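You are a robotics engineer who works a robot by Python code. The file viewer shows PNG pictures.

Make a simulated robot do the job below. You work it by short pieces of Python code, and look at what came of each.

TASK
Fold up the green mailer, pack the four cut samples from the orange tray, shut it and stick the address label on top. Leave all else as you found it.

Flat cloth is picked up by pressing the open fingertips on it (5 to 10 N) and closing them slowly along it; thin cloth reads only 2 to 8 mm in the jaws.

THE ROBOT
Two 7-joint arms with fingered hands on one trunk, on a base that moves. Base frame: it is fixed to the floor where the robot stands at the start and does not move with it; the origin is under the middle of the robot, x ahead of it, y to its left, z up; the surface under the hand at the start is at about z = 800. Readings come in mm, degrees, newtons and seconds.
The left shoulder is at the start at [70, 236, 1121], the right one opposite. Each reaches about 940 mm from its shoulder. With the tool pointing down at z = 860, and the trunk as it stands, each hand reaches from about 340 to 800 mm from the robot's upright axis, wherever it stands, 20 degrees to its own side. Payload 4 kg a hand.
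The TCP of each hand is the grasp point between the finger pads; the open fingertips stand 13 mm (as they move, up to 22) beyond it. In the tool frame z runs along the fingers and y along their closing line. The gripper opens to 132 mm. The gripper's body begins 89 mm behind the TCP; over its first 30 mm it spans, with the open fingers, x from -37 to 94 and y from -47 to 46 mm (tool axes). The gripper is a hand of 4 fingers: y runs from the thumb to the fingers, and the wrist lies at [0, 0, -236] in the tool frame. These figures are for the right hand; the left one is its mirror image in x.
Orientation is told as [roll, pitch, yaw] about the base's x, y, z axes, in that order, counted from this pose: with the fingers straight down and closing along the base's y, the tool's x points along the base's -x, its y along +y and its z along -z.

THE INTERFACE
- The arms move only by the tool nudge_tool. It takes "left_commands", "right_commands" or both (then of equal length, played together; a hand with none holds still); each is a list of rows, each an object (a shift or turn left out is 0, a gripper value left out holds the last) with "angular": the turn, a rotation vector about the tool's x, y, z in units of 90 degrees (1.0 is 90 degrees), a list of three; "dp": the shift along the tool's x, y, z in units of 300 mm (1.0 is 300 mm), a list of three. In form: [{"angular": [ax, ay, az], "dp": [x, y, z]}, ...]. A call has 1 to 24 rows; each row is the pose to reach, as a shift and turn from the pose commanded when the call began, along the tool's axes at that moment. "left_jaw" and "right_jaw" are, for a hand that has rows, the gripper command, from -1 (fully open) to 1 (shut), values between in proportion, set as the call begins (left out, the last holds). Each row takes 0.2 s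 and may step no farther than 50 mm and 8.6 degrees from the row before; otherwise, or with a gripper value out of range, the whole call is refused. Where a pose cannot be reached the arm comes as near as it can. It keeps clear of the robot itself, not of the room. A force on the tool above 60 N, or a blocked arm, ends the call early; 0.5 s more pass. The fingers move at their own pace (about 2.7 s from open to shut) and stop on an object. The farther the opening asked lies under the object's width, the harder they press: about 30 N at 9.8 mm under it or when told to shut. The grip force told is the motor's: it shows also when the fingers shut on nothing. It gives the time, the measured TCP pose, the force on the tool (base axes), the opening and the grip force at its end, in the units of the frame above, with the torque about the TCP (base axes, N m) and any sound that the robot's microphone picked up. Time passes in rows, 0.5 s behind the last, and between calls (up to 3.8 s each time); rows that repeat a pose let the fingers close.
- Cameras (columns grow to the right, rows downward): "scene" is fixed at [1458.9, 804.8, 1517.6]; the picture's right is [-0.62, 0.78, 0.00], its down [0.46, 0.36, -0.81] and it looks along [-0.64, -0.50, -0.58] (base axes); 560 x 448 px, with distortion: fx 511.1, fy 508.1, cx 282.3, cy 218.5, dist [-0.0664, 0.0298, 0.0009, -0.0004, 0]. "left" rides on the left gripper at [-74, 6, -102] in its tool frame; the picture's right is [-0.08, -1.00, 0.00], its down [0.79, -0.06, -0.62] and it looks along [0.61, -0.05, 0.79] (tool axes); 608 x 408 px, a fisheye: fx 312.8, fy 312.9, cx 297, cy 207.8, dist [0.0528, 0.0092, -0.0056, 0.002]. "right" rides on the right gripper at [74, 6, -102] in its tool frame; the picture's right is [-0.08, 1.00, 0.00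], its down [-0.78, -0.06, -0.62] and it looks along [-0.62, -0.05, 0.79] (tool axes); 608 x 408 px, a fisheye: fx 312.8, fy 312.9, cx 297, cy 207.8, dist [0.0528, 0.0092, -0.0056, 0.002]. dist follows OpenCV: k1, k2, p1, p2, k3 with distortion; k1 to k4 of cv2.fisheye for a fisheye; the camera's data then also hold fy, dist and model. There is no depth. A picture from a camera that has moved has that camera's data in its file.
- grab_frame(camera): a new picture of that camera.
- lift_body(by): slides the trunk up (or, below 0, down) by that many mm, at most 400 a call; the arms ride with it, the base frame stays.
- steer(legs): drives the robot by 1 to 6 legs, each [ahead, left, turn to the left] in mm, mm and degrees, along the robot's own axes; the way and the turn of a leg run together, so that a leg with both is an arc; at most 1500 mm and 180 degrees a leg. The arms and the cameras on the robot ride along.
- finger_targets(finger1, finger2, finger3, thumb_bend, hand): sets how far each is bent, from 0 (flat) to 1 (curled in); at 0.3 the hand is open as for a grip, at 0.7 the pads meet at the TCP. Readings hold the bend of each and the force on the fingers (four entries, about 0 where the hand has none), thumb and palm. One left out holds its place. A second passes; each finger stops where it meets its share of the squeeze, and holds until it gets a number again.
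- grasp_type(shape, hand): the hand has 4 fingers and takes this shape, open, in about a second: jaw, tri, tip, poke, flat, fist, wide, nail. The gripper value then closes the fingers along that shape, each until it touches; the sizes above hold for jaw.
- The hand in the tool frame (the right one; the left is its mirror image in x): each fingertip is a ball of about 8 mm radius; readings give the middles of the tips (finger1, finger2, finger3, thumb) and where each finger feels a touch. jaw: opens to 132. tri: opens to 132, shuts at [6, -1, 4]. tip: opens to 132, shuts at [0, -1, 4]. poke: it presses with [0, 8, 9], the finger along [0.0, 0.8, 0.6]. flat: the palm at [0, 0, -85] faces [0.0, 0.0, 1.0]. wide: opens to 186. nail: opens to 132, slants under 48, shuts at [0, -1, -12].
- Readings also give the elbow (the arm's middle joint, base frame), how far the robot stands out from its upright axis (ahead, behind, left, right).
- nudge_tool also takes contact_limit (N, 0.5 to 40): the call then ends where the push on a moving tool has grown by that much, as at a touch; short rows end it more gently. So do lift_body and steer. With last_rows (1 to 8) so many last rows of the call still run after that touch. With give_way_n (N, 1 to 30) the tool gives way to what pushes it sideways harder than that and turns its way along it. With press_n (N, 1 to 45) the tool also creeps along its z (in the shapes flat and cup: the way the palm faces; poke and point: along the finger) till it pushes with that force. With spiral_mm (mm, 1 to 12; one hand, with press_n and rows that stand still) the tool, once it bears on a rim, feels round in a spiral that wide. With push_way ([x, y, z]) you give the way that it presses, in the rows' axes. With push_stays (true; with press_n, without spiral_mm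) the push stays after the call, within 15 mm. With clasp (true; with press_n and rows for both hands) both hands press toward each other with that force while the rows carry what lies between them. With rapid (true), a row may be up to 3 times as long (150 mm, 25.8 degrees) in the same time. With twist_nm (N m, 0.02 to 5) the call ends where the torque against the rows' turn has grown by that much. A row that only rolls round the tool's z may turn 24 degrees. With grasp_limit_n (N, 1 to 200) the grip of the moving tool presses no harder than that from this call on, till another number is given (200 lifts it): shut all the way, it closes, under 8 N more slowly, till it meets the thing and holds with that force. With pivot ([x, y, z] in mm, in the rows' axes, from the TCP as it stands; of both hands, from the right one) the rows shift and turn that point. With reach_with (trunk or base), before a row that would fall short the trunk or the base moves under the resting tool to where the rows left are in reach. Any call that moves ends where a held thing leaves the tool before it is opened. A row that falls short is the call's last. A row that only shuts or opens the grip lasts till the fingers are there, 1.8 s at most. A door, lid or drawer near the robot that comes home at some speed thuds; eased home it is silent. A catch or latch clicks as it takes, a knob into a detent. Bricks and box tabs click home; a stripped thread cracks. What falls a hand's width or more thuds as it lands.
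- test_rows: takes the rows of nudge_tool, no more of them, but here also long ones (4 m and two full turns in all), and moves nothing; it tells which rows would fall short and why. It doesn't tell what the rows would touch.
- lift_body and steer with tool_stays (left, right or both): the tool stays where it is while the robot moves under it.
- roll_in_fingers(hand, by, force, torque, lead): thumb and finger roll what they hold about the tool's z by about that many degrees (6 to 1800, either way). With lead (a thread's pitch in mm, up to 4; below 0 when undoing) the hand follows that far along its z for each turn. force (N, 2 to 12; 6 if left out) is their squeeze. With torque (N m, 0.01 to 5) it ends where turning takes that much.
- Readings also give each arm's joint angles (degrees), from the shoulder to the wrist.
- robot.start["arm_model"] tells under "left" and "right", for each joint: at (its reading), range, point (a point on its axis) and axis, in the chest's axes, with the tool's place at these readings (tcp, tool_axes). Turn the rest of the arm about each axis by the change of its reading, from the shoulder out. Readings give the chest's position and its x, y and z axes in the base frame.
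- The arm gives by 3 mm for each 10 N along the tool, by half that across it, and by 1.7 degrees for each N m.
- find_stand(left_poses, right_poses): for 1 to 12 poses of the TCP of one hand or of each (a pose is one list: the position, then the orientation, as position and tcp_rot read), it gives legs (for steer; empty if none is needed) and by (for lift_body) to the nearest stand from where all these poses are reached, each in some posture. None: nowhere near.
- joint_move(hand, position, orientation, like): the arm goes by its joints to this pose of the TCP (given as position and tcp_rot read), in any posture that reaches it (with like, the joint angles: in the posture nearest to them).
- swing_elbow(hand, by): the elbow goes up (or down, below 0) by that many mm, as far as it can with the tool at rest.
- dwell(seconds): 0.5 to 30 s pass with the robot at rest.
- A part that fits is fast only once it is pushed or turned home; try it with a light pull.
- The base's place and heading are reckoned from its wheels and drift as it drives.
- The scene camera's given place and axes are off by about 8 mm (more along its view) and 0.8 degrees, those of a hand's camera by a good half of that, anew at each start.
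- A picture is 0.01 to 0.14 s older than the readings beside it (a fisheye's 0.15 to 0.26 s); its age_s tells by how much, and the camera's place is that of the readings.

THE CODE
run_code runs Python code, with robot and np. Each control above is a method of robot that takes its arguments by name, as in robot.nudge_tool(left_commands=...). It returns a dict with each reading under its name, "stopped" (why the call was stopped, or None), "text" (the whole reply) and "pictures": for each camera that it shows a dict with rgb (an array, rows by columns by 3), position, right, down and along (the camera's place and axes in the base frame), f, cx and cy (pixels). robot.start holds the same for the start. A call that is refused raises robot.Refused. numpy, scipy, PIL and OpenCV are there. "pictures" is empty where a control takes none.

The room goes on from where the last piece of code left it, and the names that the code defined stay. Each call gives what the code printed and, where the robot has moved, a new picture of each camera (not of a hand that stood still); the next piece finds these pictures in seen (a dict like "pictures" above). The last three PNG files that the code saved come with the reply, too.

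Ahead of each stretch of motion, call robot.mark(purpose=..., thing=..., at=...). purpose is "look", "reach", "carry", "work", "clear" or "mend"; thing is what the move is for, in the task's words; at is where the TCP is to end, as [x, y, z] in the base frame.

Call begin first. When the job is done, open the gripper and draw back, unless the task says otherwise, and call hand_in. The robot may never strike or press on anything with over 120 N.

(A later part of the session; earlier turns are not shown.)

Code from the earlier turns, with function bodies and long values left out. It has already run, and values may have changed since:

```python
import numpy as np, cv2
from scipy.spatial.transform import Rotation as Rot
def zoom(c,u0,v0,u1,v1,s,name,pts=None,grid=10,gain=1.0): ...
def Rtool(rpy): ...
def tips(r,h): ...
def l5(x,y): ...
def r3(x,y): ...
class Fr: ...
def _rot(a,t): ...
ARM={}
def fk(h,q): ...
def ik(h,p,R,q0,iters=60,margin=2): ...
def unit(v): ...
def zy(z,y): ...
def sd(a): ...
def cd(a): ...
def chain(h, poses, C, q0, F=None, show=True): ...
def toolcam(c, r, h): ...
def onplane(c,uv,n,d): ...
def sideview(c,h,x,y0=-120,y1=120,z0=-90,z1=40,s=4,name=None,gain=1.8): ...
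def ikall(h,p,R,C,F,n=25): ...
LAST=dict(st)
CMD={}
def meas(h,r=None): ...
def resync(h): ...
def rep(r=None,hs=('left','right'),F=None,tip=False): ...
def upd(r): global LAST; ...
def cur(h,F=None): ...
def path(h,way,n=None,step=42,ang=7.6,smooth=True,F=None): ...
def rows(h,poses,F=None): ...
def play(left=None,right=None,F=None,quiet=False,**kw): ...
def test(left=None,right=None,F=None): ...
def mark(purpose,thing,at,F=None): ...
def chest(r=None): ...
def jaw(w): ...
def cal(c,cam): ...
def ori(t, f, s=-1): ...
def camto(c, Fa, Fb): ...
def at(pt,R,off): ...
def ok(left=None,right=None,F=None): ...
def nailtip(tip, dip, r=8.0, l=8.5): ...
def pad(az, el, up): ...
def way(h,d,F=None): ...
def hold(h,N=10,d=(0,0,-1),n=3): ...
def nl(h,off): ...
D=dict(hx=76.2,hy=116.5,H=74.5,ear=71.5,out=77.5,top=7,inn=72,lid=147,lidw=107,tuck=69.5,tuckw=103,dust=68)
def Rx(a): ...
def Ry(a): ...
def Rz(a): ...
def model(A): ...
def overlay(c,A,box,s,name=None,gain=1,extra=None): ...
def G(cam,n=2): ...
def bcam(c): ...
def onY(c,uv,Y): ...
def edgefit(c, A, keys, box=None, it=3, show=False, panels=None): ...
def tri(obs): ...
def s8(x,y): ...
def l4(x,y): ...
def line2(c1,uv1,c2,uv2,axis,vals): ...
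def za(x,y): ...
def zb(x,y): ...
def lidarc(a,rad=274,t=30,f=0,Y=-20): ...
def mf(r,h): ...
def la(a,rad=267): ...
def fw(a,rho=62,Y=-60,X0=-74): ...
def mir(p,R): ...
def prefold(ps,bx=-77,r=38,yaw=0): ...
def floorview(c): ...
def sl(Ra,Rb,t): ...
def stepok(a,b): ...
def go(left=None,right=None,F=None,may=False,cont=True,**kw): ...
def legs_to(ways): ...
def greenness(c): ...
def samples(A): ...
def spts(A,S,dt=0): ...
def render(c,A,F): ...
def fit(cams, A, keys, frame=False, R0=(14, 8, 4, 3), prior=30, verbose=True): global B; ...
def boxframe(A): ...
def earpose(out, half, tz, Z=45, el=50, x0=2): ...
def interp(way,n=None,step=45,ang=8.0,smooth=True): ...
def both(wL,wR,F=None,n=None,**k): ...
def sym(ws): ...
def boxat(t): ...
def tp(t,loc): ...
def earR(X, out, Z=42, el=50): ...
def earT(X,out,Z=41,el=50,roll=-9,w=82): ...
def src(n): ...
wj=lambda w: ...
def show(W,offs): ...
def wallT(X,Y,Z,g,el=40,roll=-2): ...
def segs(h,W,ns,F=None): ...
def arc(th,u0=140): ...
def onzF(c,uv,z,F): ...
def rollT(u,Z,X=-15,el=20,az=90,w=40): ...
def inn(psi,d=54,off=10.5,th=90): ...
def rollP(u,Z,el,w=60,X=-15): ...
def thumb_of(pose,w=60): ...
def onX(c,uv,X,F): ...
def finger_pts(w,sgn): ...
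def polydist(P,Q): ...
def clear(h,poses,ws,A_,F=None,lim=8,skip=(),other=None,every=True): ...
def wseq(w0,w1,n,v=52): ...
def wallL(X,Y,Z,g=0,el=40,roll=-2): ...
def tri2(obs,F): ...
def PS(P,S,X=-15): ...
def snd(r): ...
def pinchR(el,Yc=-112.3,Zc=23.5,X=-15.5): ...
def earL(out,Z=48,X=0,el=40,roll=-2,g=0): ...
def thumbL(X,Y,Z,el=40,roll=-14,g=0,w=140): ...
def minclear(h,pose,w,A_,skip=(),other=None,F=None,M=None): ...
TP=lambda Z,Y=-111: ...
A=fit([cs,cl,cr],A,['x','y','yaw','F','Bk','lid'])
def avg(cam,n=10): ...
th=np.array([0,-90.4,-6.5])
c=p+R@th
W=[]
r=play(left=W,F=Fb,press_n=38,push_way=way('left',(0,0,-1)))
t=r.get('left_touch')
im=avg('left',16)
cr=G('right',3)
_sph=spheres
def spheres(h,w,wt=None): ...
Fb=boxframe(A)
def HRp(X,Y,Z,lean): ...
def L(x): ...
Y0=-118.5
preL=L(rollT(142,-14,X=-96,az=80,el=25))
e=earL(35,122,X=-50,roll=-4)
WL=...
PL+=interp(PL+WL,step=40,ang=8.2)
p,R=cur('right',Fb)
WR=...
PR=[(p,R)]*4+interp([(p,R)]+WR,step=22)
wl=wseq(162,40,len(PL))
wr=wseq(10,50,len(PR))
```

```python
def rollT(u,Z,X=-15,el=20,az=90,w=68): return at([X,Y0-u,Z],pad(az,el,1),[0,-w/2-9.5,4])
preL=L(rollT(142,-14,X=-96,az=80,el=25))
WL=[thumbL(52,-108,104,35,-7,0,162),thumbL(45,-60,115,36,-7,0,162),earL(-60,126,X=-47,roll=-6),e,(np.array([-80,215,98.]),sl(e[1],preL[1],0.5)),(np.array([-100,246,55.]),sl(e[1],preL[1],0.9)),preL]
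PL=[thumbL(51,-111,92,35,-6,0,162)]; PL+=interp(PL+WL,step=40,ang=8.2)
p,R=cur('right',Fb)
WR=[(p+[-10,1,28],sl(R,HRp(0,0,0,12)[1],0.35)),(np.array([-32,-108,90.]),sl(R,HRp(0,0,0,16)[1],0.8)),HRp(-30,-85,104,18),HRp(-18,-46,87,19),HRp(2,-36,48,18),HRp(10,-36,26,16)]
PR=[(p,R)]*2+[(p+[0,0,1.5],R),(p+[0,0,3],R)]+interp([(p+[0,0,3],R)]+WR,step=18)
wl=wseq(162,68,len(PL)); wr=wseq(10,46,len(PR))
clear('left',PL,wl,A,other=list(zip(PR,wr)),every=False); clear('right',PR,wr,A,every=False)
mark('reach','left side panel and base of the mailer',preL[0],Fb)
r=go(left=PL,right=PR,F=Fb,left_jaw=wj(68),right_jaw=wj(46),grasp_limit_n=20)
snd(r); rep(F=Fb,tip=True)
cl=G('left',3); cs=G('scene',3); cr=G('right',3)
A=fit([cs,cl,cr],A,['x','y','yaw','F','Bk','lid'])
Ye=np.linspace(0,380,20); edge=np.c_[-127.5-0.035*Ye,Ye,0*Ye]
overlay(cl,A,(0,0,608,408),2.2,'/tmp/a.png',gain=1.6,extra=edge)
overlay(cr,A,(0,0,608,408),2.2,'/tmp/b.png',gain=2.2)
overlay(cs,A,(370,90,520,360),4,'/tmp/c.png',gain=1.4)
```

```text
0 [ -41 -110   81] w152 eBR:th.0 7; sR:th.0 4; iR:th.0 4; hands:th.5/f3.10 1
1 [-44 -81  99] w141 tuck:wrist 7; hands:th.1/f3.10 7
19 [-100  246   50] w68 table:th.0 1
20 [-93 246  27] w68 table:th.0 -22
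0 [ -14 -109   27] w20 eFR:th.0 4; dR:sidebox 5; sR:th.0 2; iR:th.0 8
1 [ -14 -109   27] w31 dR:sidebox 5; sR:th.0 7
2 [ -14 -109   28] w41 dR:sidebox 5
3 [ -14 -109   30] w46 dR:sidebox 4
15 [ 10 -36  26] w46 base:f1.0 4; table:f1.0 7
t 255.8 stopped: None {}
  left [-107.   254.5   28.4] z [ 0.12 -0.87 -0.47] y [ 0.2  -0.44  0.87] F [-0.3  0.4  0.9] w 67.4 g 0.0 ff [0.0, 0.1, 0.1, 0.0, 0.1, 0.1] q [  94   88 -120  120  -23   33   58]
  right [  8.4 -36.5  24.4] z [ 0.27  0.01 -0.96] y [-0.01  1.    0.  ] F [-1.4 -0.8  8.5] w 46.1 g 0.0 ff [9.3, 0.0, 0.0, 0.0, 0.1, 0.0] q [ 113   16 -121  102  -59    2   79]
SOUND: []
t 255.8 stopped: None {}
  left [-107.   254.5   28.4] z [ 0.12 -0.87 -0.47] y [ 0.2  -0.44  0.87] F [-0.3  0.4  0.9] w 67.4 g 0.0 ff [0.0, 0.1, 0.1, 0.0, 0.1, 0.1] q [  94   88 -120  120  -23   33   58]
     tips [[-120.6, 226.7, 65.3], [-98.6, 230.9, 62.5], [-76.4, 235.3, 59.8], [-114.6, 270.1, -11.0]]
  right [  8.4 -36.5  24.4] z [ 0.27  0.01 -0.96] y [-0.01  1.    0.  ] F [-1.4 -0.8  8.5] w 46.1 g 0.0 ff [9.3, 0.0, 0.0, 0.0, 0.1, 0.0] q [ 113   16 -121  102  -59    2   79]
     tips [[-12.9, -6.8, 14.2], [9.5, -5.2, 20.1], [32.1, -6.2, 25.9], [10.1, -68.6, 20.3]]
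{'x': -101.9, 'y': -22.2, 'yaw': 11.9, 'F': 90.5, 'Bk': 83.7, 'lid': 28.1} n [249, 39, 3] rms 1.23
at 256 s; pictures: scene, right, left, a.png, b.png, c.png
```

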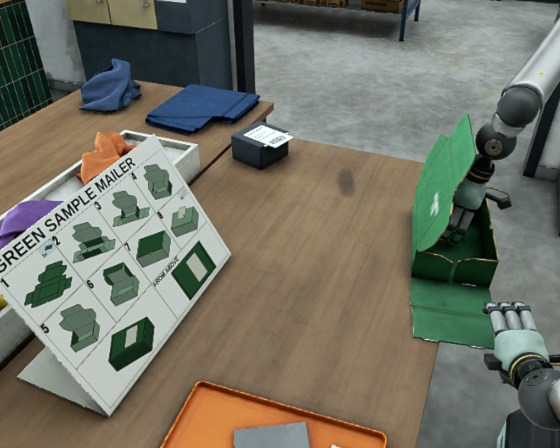

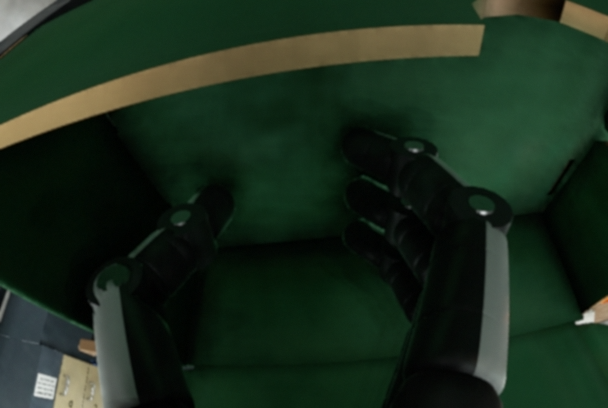

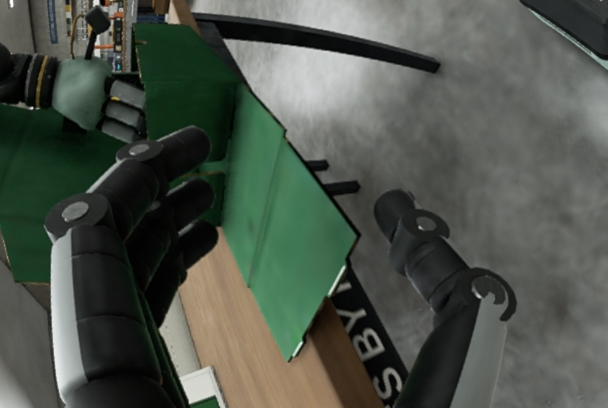

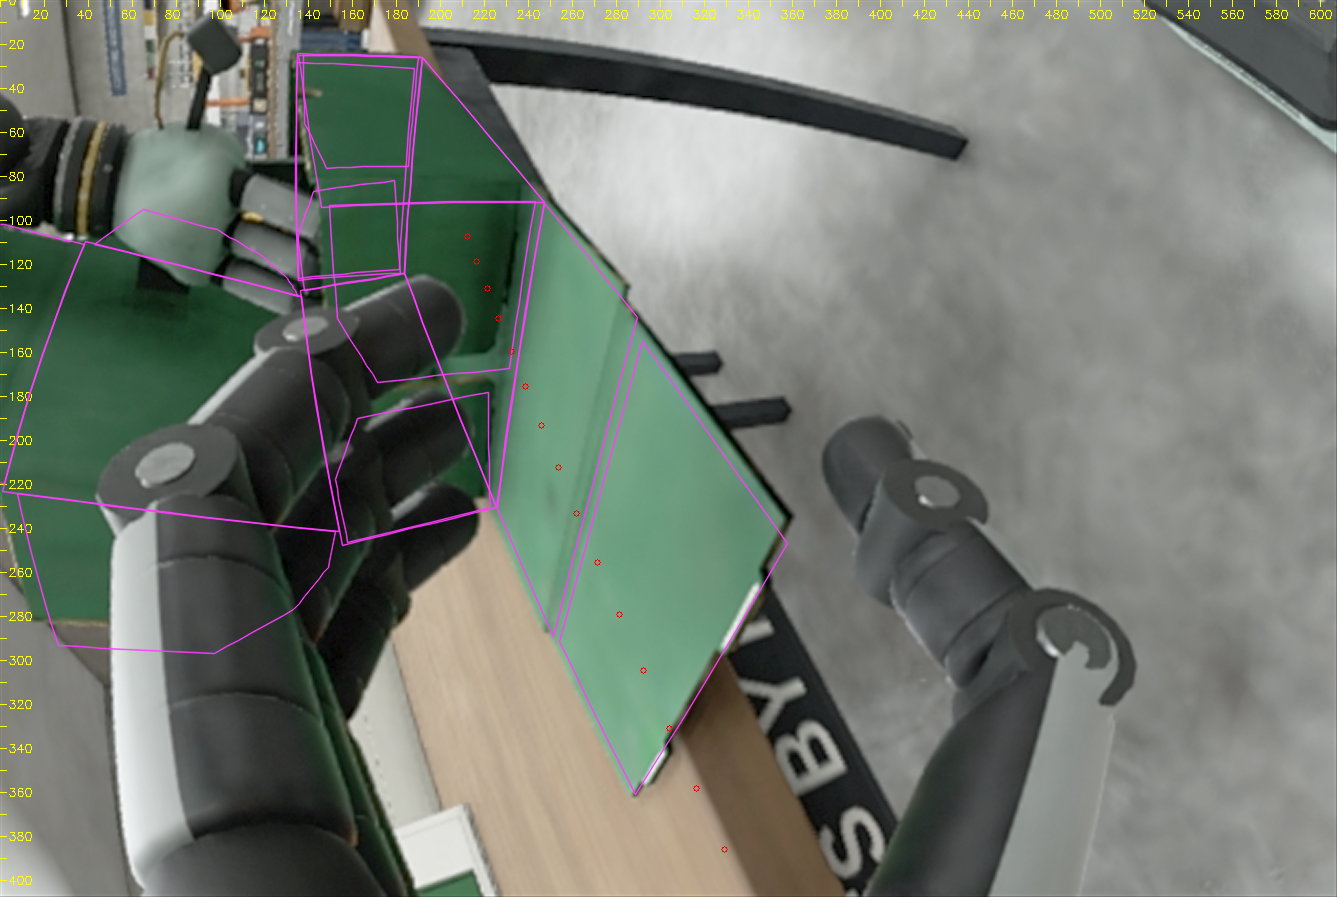

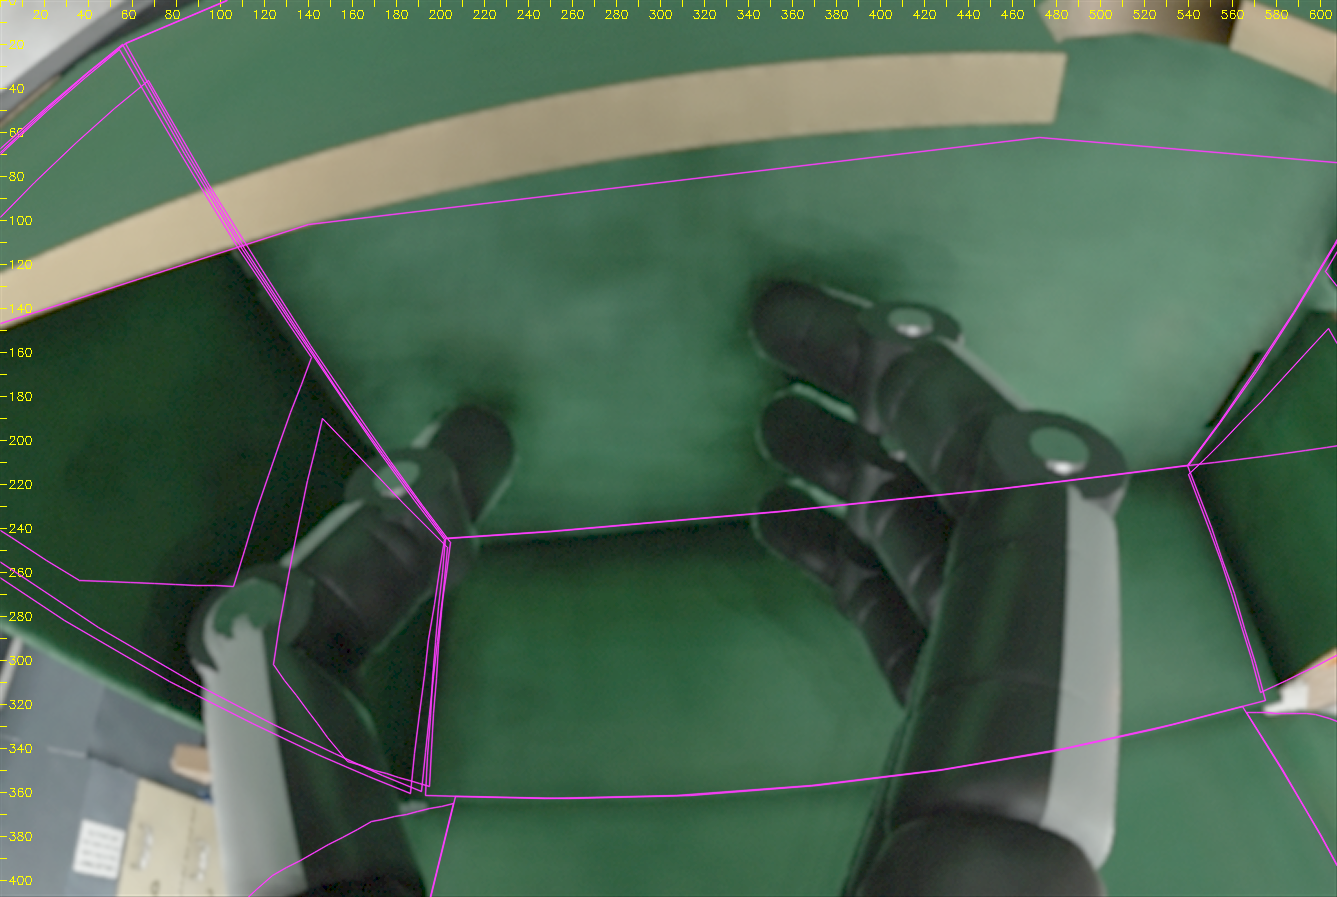

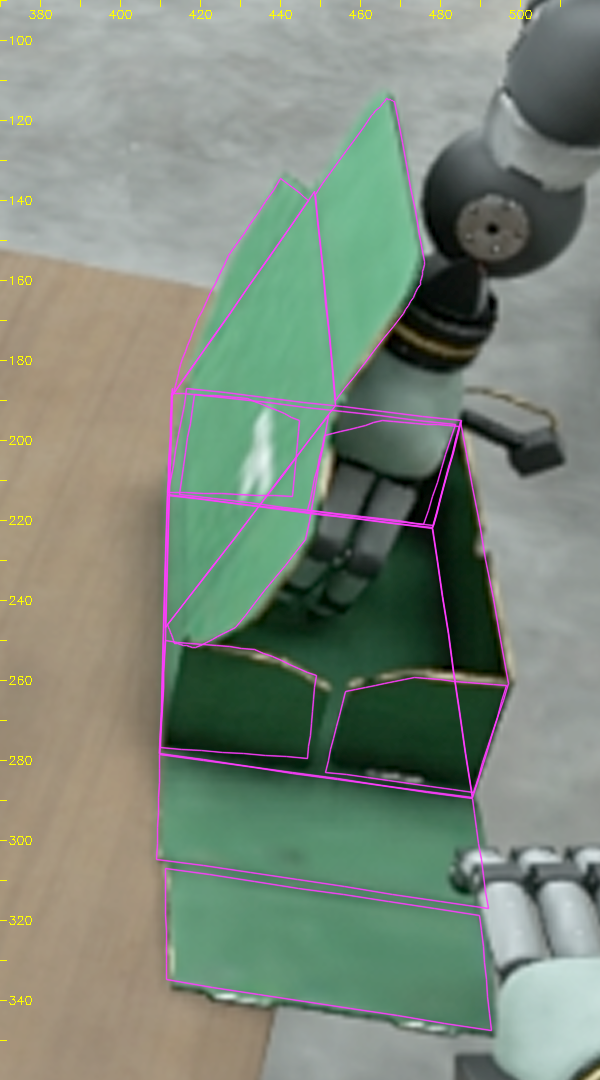

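```python
print(r['text'][:200]); print([l for l in r['text'].split('\n') if 'short' in l or 'reach' in l])
cl=G('left',3); cs=G('scene',3); cr=G('right',3)
print(Fb.l(np.array(cl['position'])), Fb.l(meas('left')[0]+meas('left')[1]@np.array([-74,6,-102.])))
A.update(F=87,Bk=85,lid=26)
A=fit([cs,cl],A,['x','y','yaw','F','Bk','lid'],R0=(20,14,8,4,3))
overlay(cl,A,(0,0,608,408),2.2,'/tmp/a.png',gain=1.6,extra=edge)
overlay(cr,A,(0,0,608,408),2.2,'/tmp/b.png',gain=2.2)
print(ARM['left']['rng'], LAST['left_joint angles'], Fb.l(np.array(LAST['left_elbow'])), Fb.l(np.array(LAST['chest position'])))
```

```text
time: 255.8
left_position: [764.8, 705.9, 828.4]
left_tcp_rot: [61.7, -7.0, 123.9]
left_wrist_force: [0.3, 0.4, 0.9]
left_moment: [-0.01, -0.01, -0.03]
left_gripper_width: 67.4
left_gripper_force: 0.0
[]
[-194.8  323.2   90.3] [-189.6  326.7   90.7]
{'x': -101.9, 'y': -22.6, 'yaw': 11.9, 'F': 90.4, 'Bk': 83.6, 'lid': 28.2} n [248, 41] rms 1.20 
[[ -66.  170.]
 [ -23.  147.]
 [-147.  147.]
 [   2.  144.]
 [ -84.   84.]
 [-115.  115.]
 [-172.  172.]] [93.6, 88.0, -119.5, 119.5, -22.7, 33.1, 58.3] [-391.6  636.7  312.6] [-552.7   70.7  322.2]
at 256 s; pictures: a.png, b.png
```

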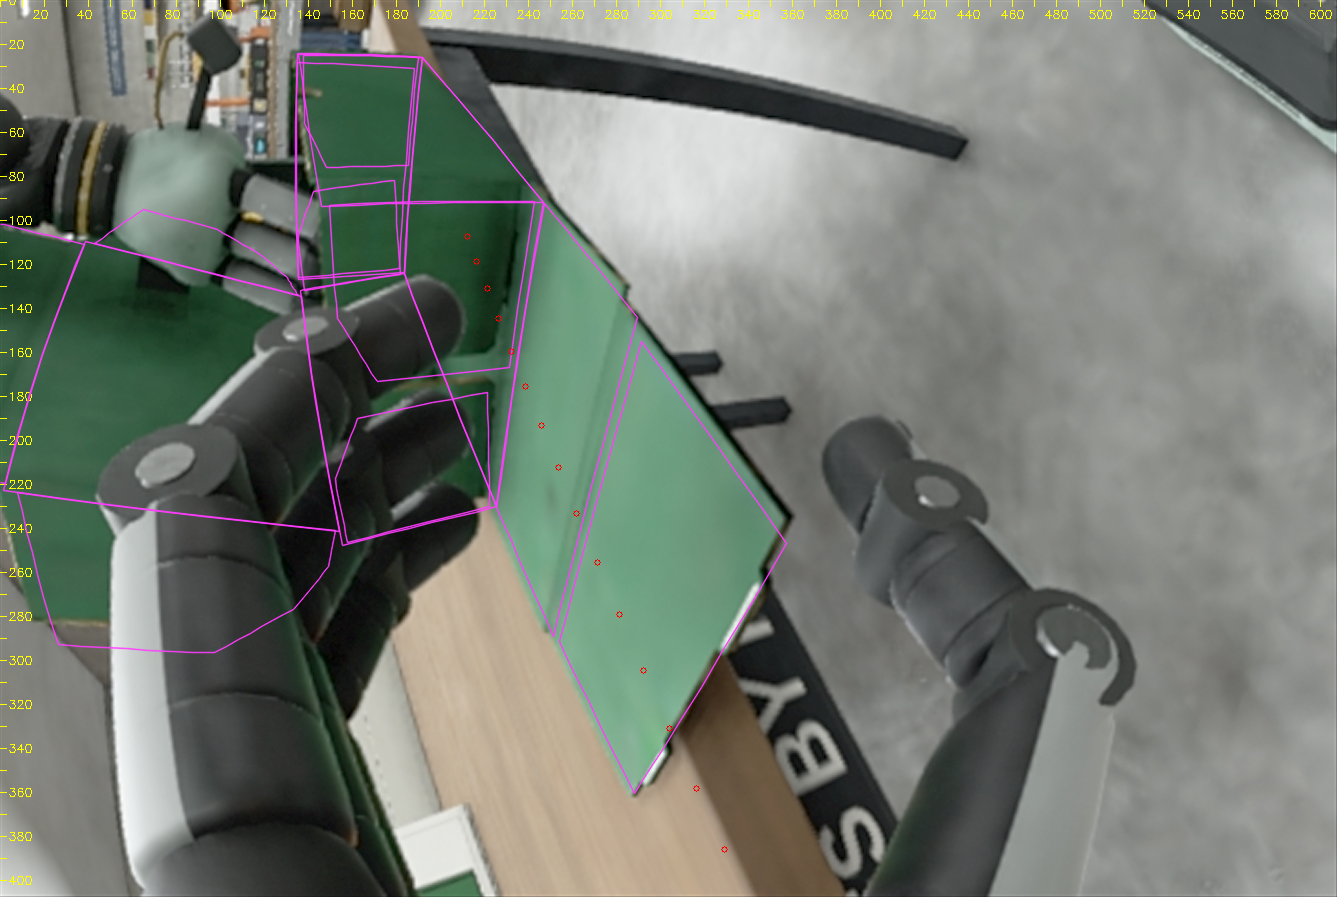

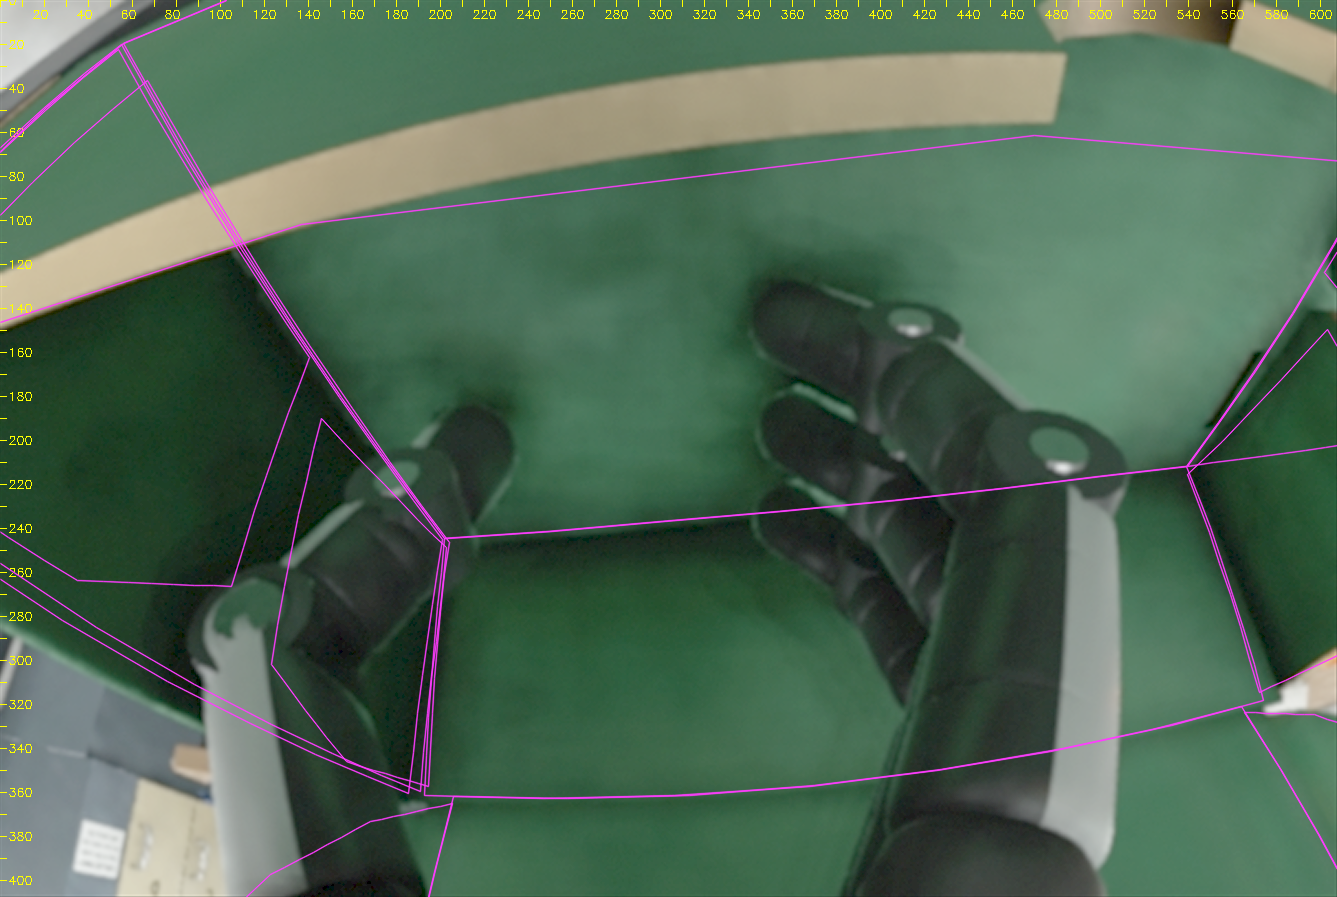

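```python
def resync(h):
    p,R=meas(h); F=np.array(LAST[h+'_wrist_force'],float); M=np.array(LAST[h+'_moment'],float)
    if np.linalg.norm(F)>1.5:
        f=R.T@F; p=p-R@(f*[0.15,0.15,0.3])
    if np.linalg.norm(M)>0.15: R=Rot.from_rotvec(-np.radians(1.7)*M).as_matrix()@R
    CMD[h]=(p,R)
resync('left'); resync('right')
Fn=boxframe(A); At=dict(A,x=-77,y=-20,yaw=4); Ft=boxframe(At)
p,R=cur('right',Fn); tp=Fn.l(tips(LAST,'right')); print(p,tp.round(1))
c=tp[0]-[0,0,10]; off=R.T@(c-p)+0; 
yawh=np.degrees(np.arctan2(-R[0,1],R[1,1])); print(yawh)
def leanR(lean): return Rz(yawh)@HRp(0,0,0,lean)[1]
c=np.array([c[0],c[1],c[2]-2.5]); off=R.T@(c-p)
W=[at(c,leanR(l),off) for l in (12,8,4,1,0,0)]
for x in W: print(x[0].round(1))
mark('mend','the mailer, too far over the table edge',Fn.l(Ft.w(W[-1][0])),Fn)
r=play(right=W,F=Fn,press_n=13,push_way=way('right',(0,0,-1)))
rep(F=Fn,tip=True,hs=['right'])
```

```text
[ 13.9 -46.4  21.9] [[ -5.9 -15.4  14.2]
 [ 16.6 -15.3  20.1]
 [ 39.  -17.7  25.9]
 [ 12.9 -78.6  20.3]]
-3.584365821437073
[ 15.2 -46.5  20.3]
[ 16.5 -46.6  18.6]
[ 17.6 -46.7  16.9]
[ 18.3 -46.7  15.5]
[ 18.6 -46.7  15.1]
[ 18.6 -46.7  15.1]
t 257.5 stopped: None {}
  right [ 17.5 -48.4  17.8] z [-0.01  0.   -1.  ] y [0.06 1.   0.  ] F [-0.7 -2.3 14. ] w 45.6 g 0.0 ff [9.5, 0.0, 0.0, 0.1, 4.9, 0.0] q [ 110   10 -122   84  -64   23   68]
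t 257.5 stopped: None {}
  right [ 17.5 -48.4  17.8] z [-0.01  0.   -1.  ] y [0.06 1.   0.  ] F [-0.7 -2.3 14. ] w 45.6 g 0.0 ff [9.5, 0.0, 0.0, 0.1, 4.9, 0.0] q [ 110   10 -122   84  -64   23   68]
     tips [[-3.8, -15.5, 13.1], [19.3, -17.2, 13.2], [42.5, -19.6, 12.6], [16.0, -80.5, 13.6]]
at 258 s; pictures: scene, right
```

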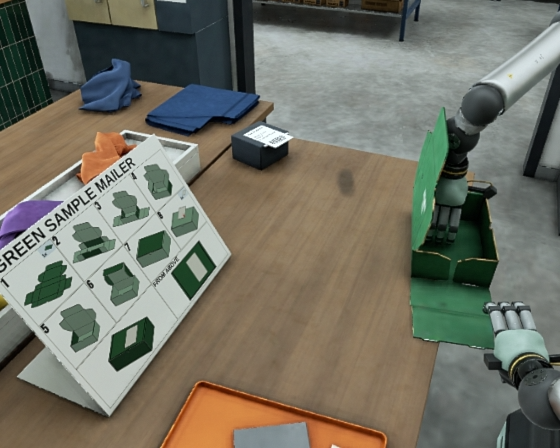

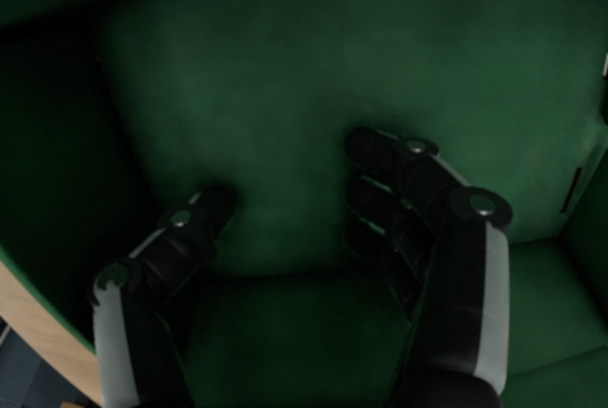

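```python
p,R=cur('right',Fn)
tg=(Fn.l(Ft.w(p)),Fn.R.T@Ft.R@R)
W=interp([(p,R),tg],n=6)
r=play(right=W,F=Fn,press_n=13,push_way=way('right',(0,0,-1)))
cl=G('left',3); cs=G('scene',3); cr=G('right',3)
A=fit([cs,cl],dict(A,x=-79,y=-20,yaw=6,lid=8,Bk=85,F=88),['x','y','yaw','F','Bk','lid'],R0=(20,14,8,4,3))
Fb=boxframe(A); rep(F=Fb,tip=True)
overlay(cl,A,(0,0,608,408),2.2,'/tmp/a.png',gain=1.6,extra=edge)
overlay(cr,A,(0,0,608,408),2.2,'/tmp/b.png',gain=2.2)
overlay(cs,A,(370,90,520,360),4,'/tmp/c.png',gain=1.4)
```

```text
t 259.2 stopped: None {}
  right [ 34.7 -49.7  18. ] z [-0.01  0.01 -1.  ] y [0.19 0.98 0.  ] F [-4.1  2.4 13.4] w 45.6 g 0.1 ff [7.1, 1.9, 2.3, 0.0, 3.6, 0.1] q [ 109    9 -121   79  -66   24   72]
{'x': -85.8, 'y': -19.2, 'yaw': 8.0, 'F': 90.9, 'Bk': 83.2, 'lid': 7.0} n [213, 62] rms 0.80 
t 259.2 stopped: None {}
  left [-115.7  244.6   28.9] z [ 0.12 -0.88 -0.47] y [ 0.2  -0.44  0.88] F [0.1 0.1 0.8] w 67.4 g 0.1 ff [0.0, 0.0, 0.0, 0.0, 0.1, 0.0] q [  94   88 -120  119  -23   33   58]
     tips [[-129.4, 217.0, 65.9], [-107.4, 221.1, 63.1], [-85.2, 225.6, 60.5], [-123.2, 260.0, -10.6]]
  right [ 21.6 -48.4  18. ] z [-0.01  0.   -1.  ] y [0.12 0.99 0.  ] F [-4.2  2.1 13.4] w 45.6 g 0.1 ff [7.1, 1.9, 2.3, 0.0, 3.6, 0.1] q [ 109    9 -121   79  -66   24   72]
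     tips [[3.6, -12.0, 12.6], [25.5, -17.3, 13.5], [48.0, -20.2, 12.9], [17.7, -80.4, 13.8]]
at 259 s; pictures: scene, right, a.png, b.png, c.png
```

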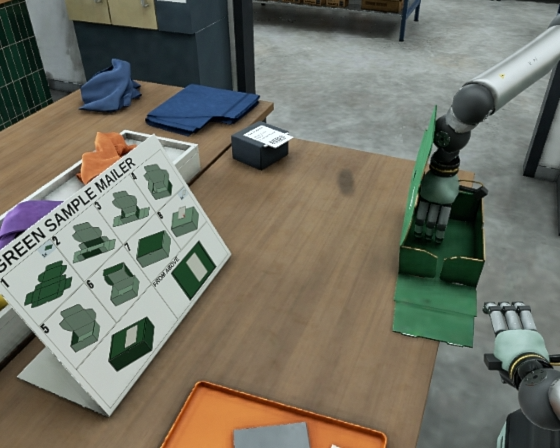

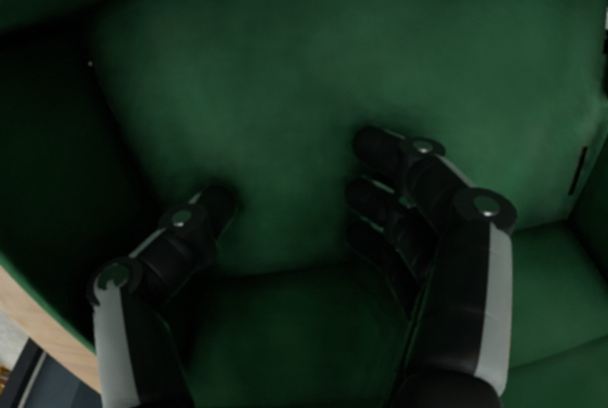

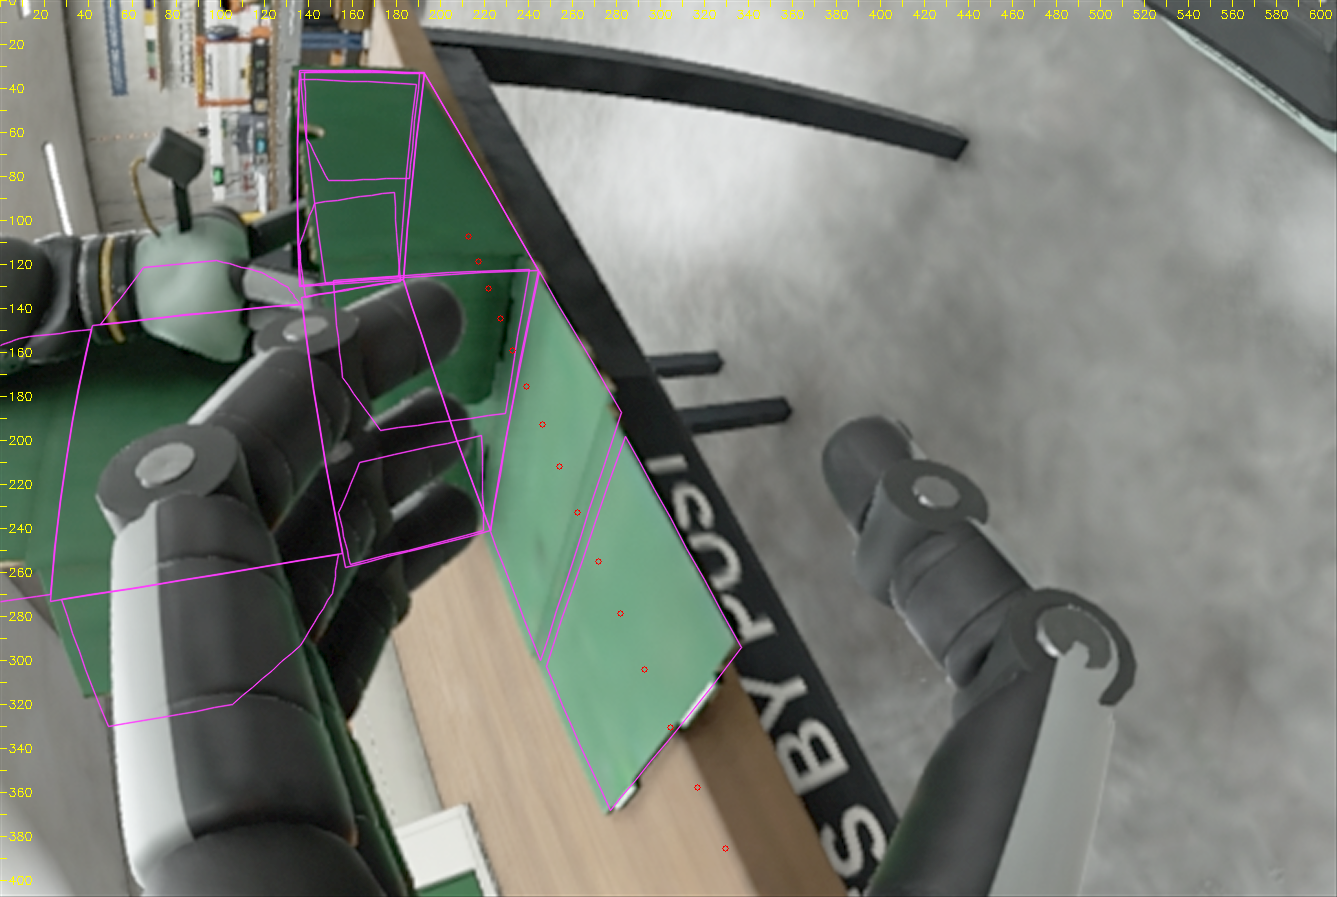

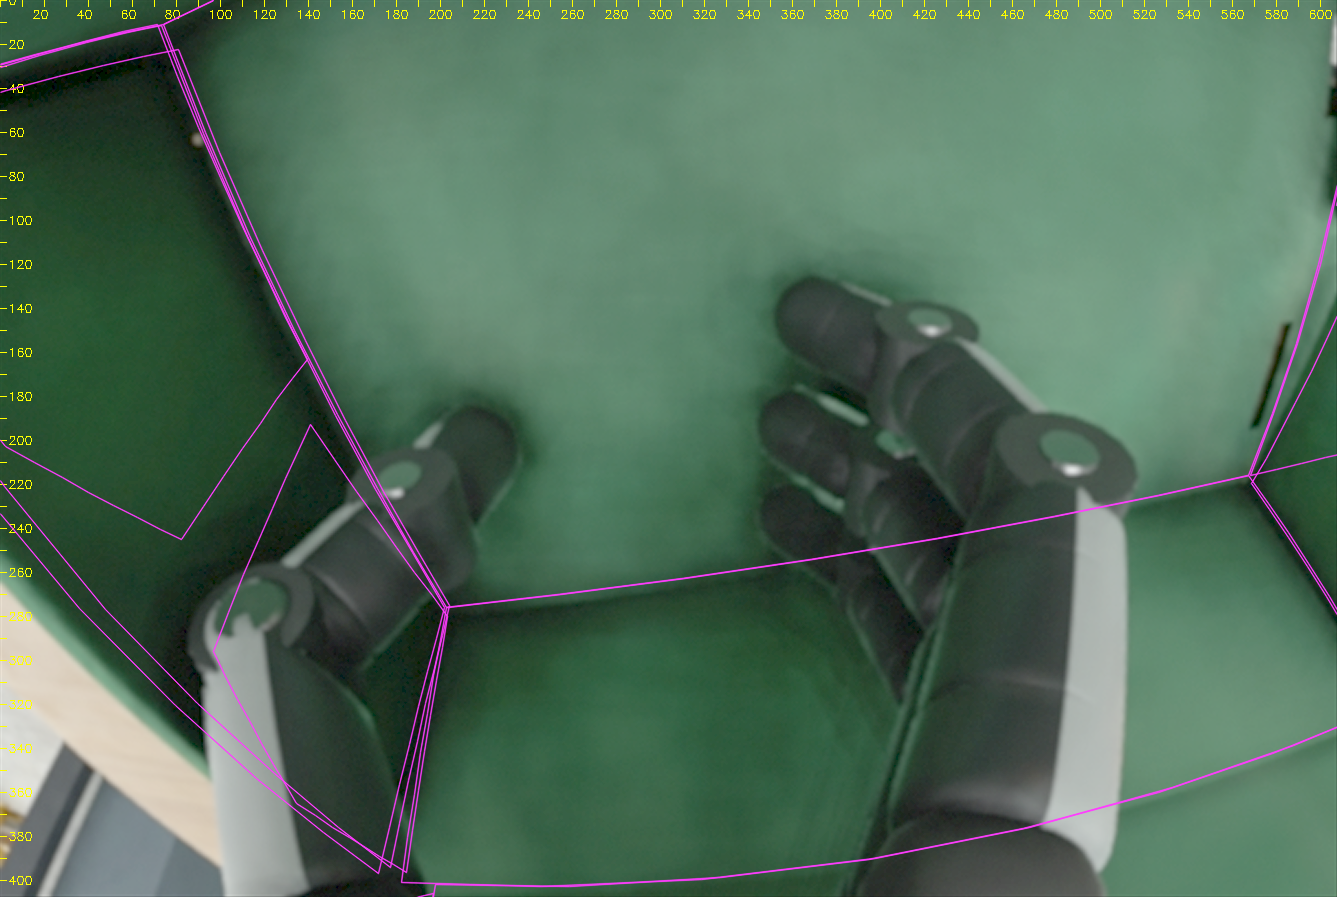

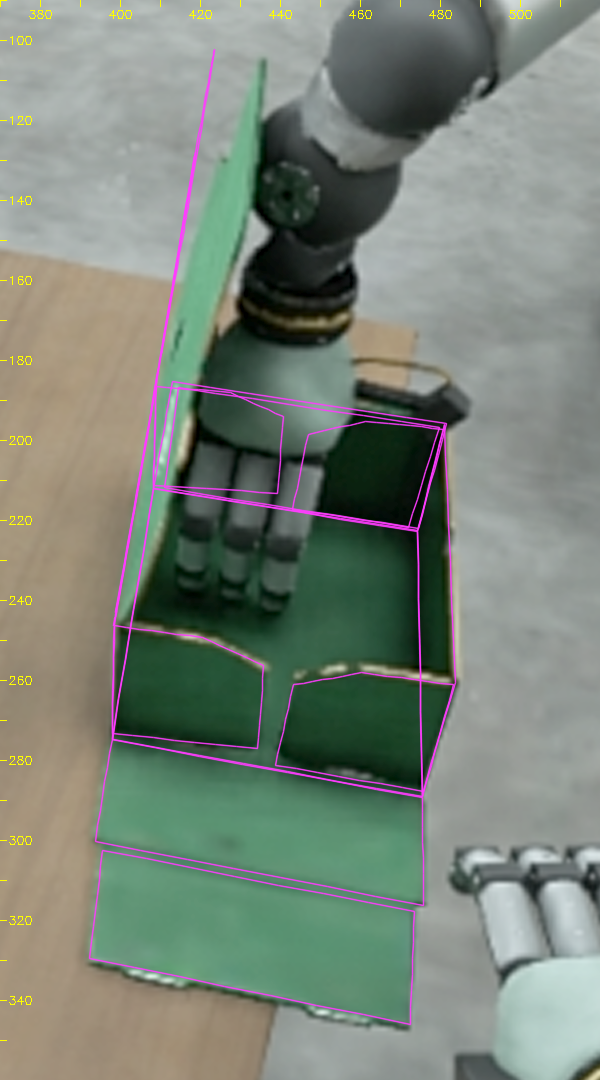

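```python
p,R=cur('right',Fb); c=np.array([p[0],p[1],2.]); off=R.T@(c-p)
W=[at(c+[-1.0*s,0,0],Ry(3*s)@R,off) for s in (0.5,1,1,1)]
mark('work','base of the mailer, held down',W[-1][0],Fb)
r=play(right=W,F=Fb,press_n=16,push_way=way('right',(0,0,-1)),push_stays=True)
cl=G('left',3); cs=G('scene',3)
A=fit([cs,cl],dict(A,lid=10),['x','y','yaw','F','Bk','lid','tuck'],R0=(20,14,8,4,3))
Fb=boxframe(A); rep(F=Fb,tip=True)
overlay(cs,A,(370,90,520,360),4,'/tmp/c.png',gain=1.4)
zoom(cl,200,100,400,408,4,'/tmp/a.png',gain=1.5)
for uv in ((335,291),(280,180),(244,120),(278,370),(321,332),(352,400)): print(uv,onzF(cl,uv,3,Fb).round(1))
W=[L(rollT(140,-14,X=-75,az=80,el=25)),L(rollT(139,-12,X=-56,az=80,el=25)),L(rollT(139,-2,X=-56,az=80,el=25)),L(rollT(*arc(8,138),X=-54,az=80,el=24))]
W+=[L(rollT(*arc(t,138),X=x,az=a,el=e)) for t,x,a,e in ((15,-46,82,23),(23,-36,84,21),(31,-28,86,19),(40,-22,88,17),(49,-17,90,14),(58,-15,90,11),(67,-15,90,8),(75,-15,90,5),(83,-15,90,3),(90,-15,90,1))]
S=[L(rollT(10.5,z,el=0)) for z in (115,85,58)]
print(ok(left=path('left',W[:1],F=Fb)+W[1:]+S,F=Fb))
chain('left',[W[0],W[8],W[-1],S[-1]],chest(),LAST['left_joint angles'],Fb);
```

```text
t 260.2 stopped: None {}
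  right [ 24.2 -48.9  17.2] z [-0.04  0.01 -1.  ] y [0.13 0.99 0.  ] F [-4.   3.2 17.4] w 46.0 g 0.0 ff [0.0, 1.5, 12.1, 0.1, 3.7, 0.0] q [ 108    8 -122   75  -67   27   70]
{'x': -85.6, 'y': -20.2, 'yaw': 7.7, 'F': 90.5, 'Bk': 83.2, 'lid': 8.1, 'tuck': 11.0} n [309, 69] rms 0.96 
t 260.2 stopped: None {}
  left [-118.3  244.7   29.6] z [ 0.12 -0.88 -0.47] y [ 0.2  -0.44  0.88] F [-0.4  0.4 -1.1] w 67.4 g 0.1 ff [0.1, 0.0, 0.0, 0.1, 0.1, 0.0] q [  94   88 -120  119  -23   33   58]
     tips [[-131.8, 217.0, 66.6], [-109.9, 221.3, 63.8], [-87.7, 225.9, 61.2], [-125.9, 260.1, -9.9]]
  right [ 24.4 -47.7  17.2] z [-0.04  0.01 -1.  ] y [0.12 0.99 0.  ] F [-4.   3.2 17.4] w 46.0 g 0.0 ff [0.0, 1.5, 12.1, 0.1, 3.7, 0.0] q [ 108    8 -122   75  -67   27   70]
     tips [[5.0, -12.5, 12.8], [28.0, -16.6, 12.7], [50.9, -19.9, 12.1], [20.3, -80.6, 13.4]]
(335, 291) [[-74.  264.9   3. ]]
(280, 180) [[-81.3 187.9   3. ]]
(244, 120) [[-79.8 116.1   3. ]]
(278, 370) [[ 63.6 269.6   3. ]]
(321, 332) [[-39.5 274.5   3. ]]
(352, 400) [[-34.3 318.    3. ]]
True
[-72.4 244.   27.1] err 0 0 [  92.   81. -121.  112.  -14.   36.   55.] elbow [-370.  621.  309.]
[-17.  210.3 142.9] err 0 0 [  95.   72. -113.  101.   -9.   54.   67.] elbow [-315.  599.  323.]
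[-15.  132.2 184.1] err 0 0 [  84.   66. -105.  103.   10.   48.   79.] elbow [-284.  579.  297.]
[-15.  133.  101.5] err 0 0 [  75.   61. -108.   96.   17.   51.   74.] elbow [-268.  563.  263.]
at 260 s; pictures: scene, c.png, a.png
```

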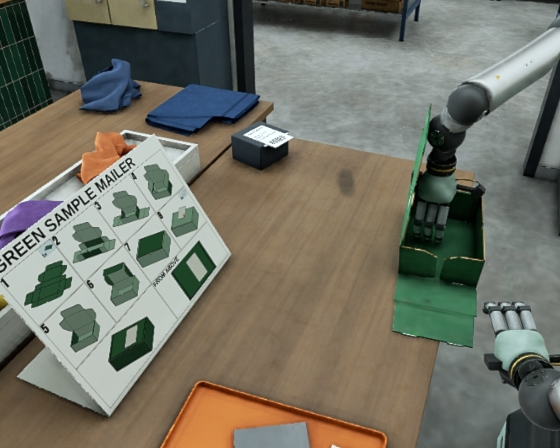

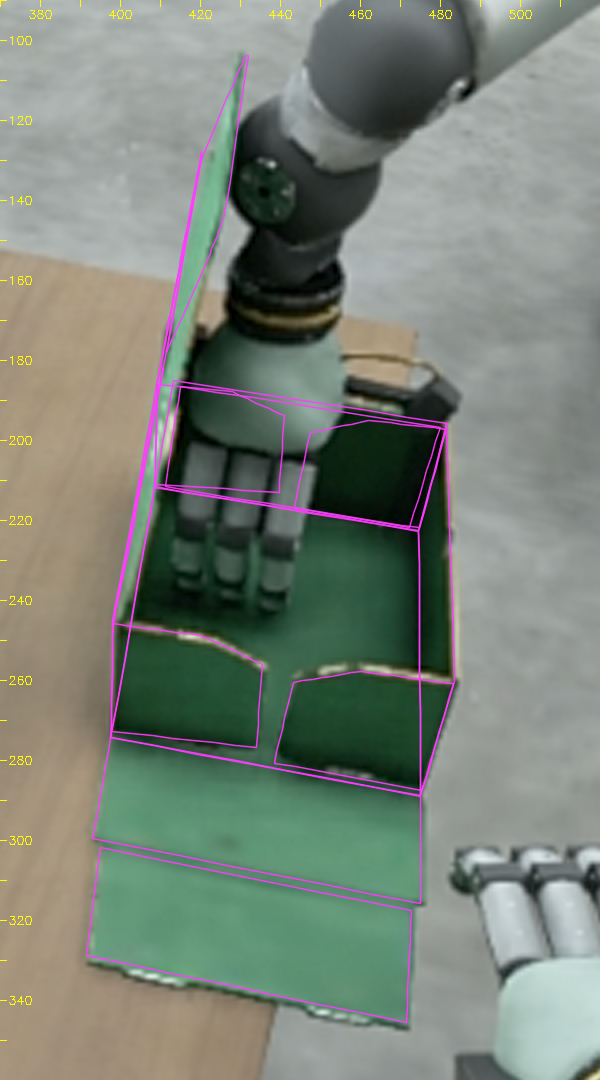

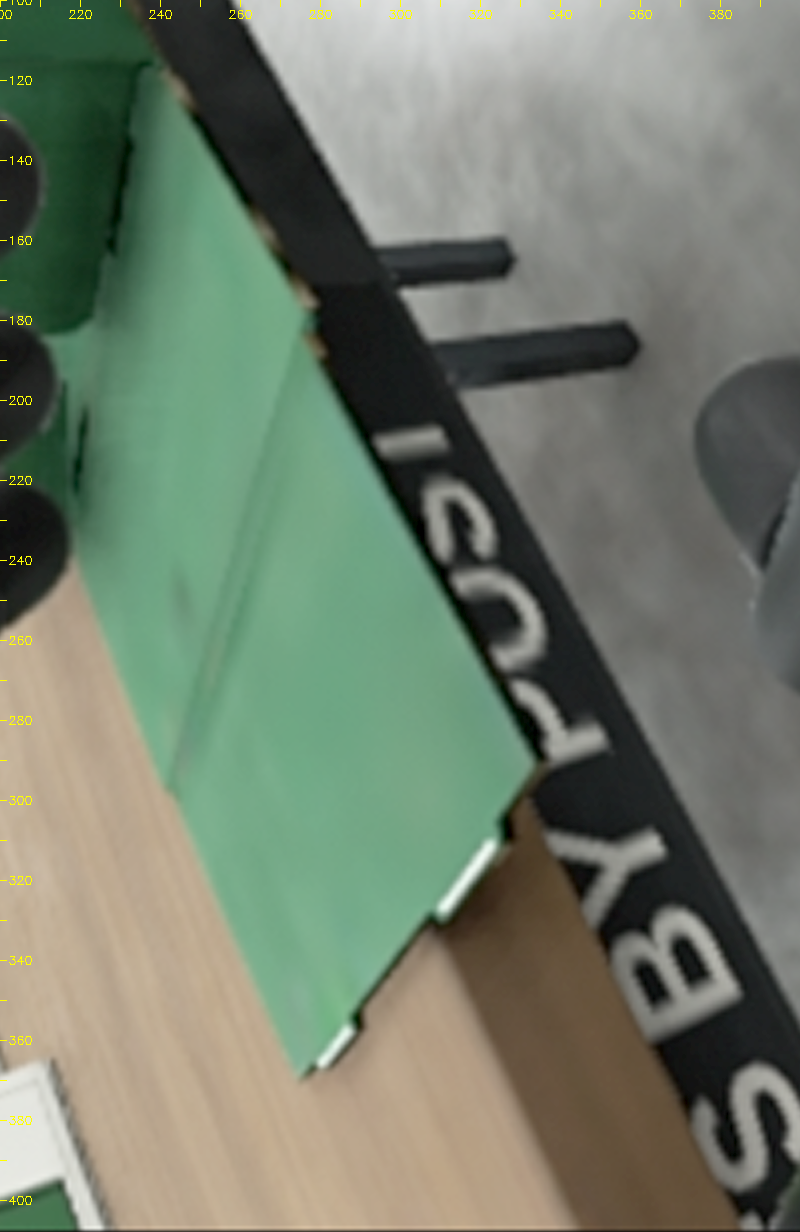

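```python
Y0=-117
def arc(th,u0=134): return u0*cd(th)+11*sd(th), 3+u0*sd(th)-11*cd(th)
W=[L(rollT(136,-15,X=-84,az=80,el=25)),L(rollT(135,-14,X=-66,az=80,el=25)),L(rollT(135,-10,X=-52,az=80,el=25)),L(rollT(135,0,X=-50,az=80,el=25)),L(rollT(*arc(8),X=-48,az=80,el=24))]
W+=[L(rollT(*arc(t),X=x,az=a,el=e)) for t,x,a,e in ((16,-42,82,23),(25,-34,84,21),(34,-27,86,19),(43,-21,88,16),(52,-17,90,13),(61,-14,90,10),(70,-13,90,6),(78,-13,90,3),(85,-13,90,0),(90,-13,90,-3))]
S=[L(rollT(11,z,X=-13,el=-4)) for z in (116,94,72,52)]
P=path('left',W[:1],F=Fb,step=25)+W[1:]+S; print(len(P))
clear('left',P,68,A,skip=('sL','iL'),other=[(cur('right',Fb),46)],every=False)
mark('work','left side panel of the mailer',P[-1][0],Fb)
r=go(left=P,F=Fb)
snd(r); rep(F=Fb,tip=True); print(r.get('left_touch'))
cl=G('left',3); cs=G('scene',3); cr=G('right',2)
A.update(sL=88,t1L=1,t2L=2)
overlay(cl,A,(0,0,608,408),2.2,'/tmp/a.png',gain=1.6)
overlay(cs,A,(370,90,520,360),4,'/tmp/c.png',gain=1.4)
```

```text
20
0 [-99 242  27] w68 table:th.0 -22
1 [-81 238  26] w68 table:th.0 -23
2 [-63 237  27] w68 table:th.0 -22
3 [-49 237  31] w68 table:th.0 -18
4 [-47 237  41] w68 table:th.0 -8
5 [-46 237  52] w68 table:th.0 2
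18 [-13 135 115] w68 eFL:th.0 7
19 [-13 135  95] w68 eFL:th.0 4
t 265.3 stopped: None {}
  left [-13.  136.6  93.1] z [ 0.   -1.    0.07] y [0.   0.07 1.  ] F [-0.7  0.5  0. ] w 67.6 g 0.0 ff [0.0, 0.1, 0.3, 0.0, 1.3, 0.1] q [  69   60 -104   93   22   54   75]
SOUND: []
t 265.3 stopped: None {}
  left [-13.  136.6  93.1] z [ 0.   -1.    0.07] y [0.   0.07 1.  ] F [-0.7  0.5  0. ] w 67.6 g 0.0 ff [0.0, 0.1, 0.3, 0.0, 1.3, 0.1] q [  69   60 -104   93   22   54   75]
     tips [[-36.0, 134.2, 135.3], [-13.5, 134.0, 135.3], [9.3, 134.1, 135.3], [-12.7, 130.7, 49.6]]
  right [ 24.  -47.8  18. ] z [-0.04  0.01 -1.  ] y [0.12 0.99 0.01] F [-4.7  0.7 16.3] w 45.5 g 0.0 ff [0.0, 0.0, 16.4, 0.0, 0.1, 0.1] q [ 108    8 -122   76  -66   27   70]
     tips [[4.4, -14.2, 13.9], [27.8, -16.7, 13.6], [51.1, -19.9, 12.3], [19.8, -80.7, 14.1]]
[None, None, [28.4, 44.2, 14.1], [6.1, -48.3, 13.5]]
at 265 s; pictures: scene, left, a.png, c.png
```

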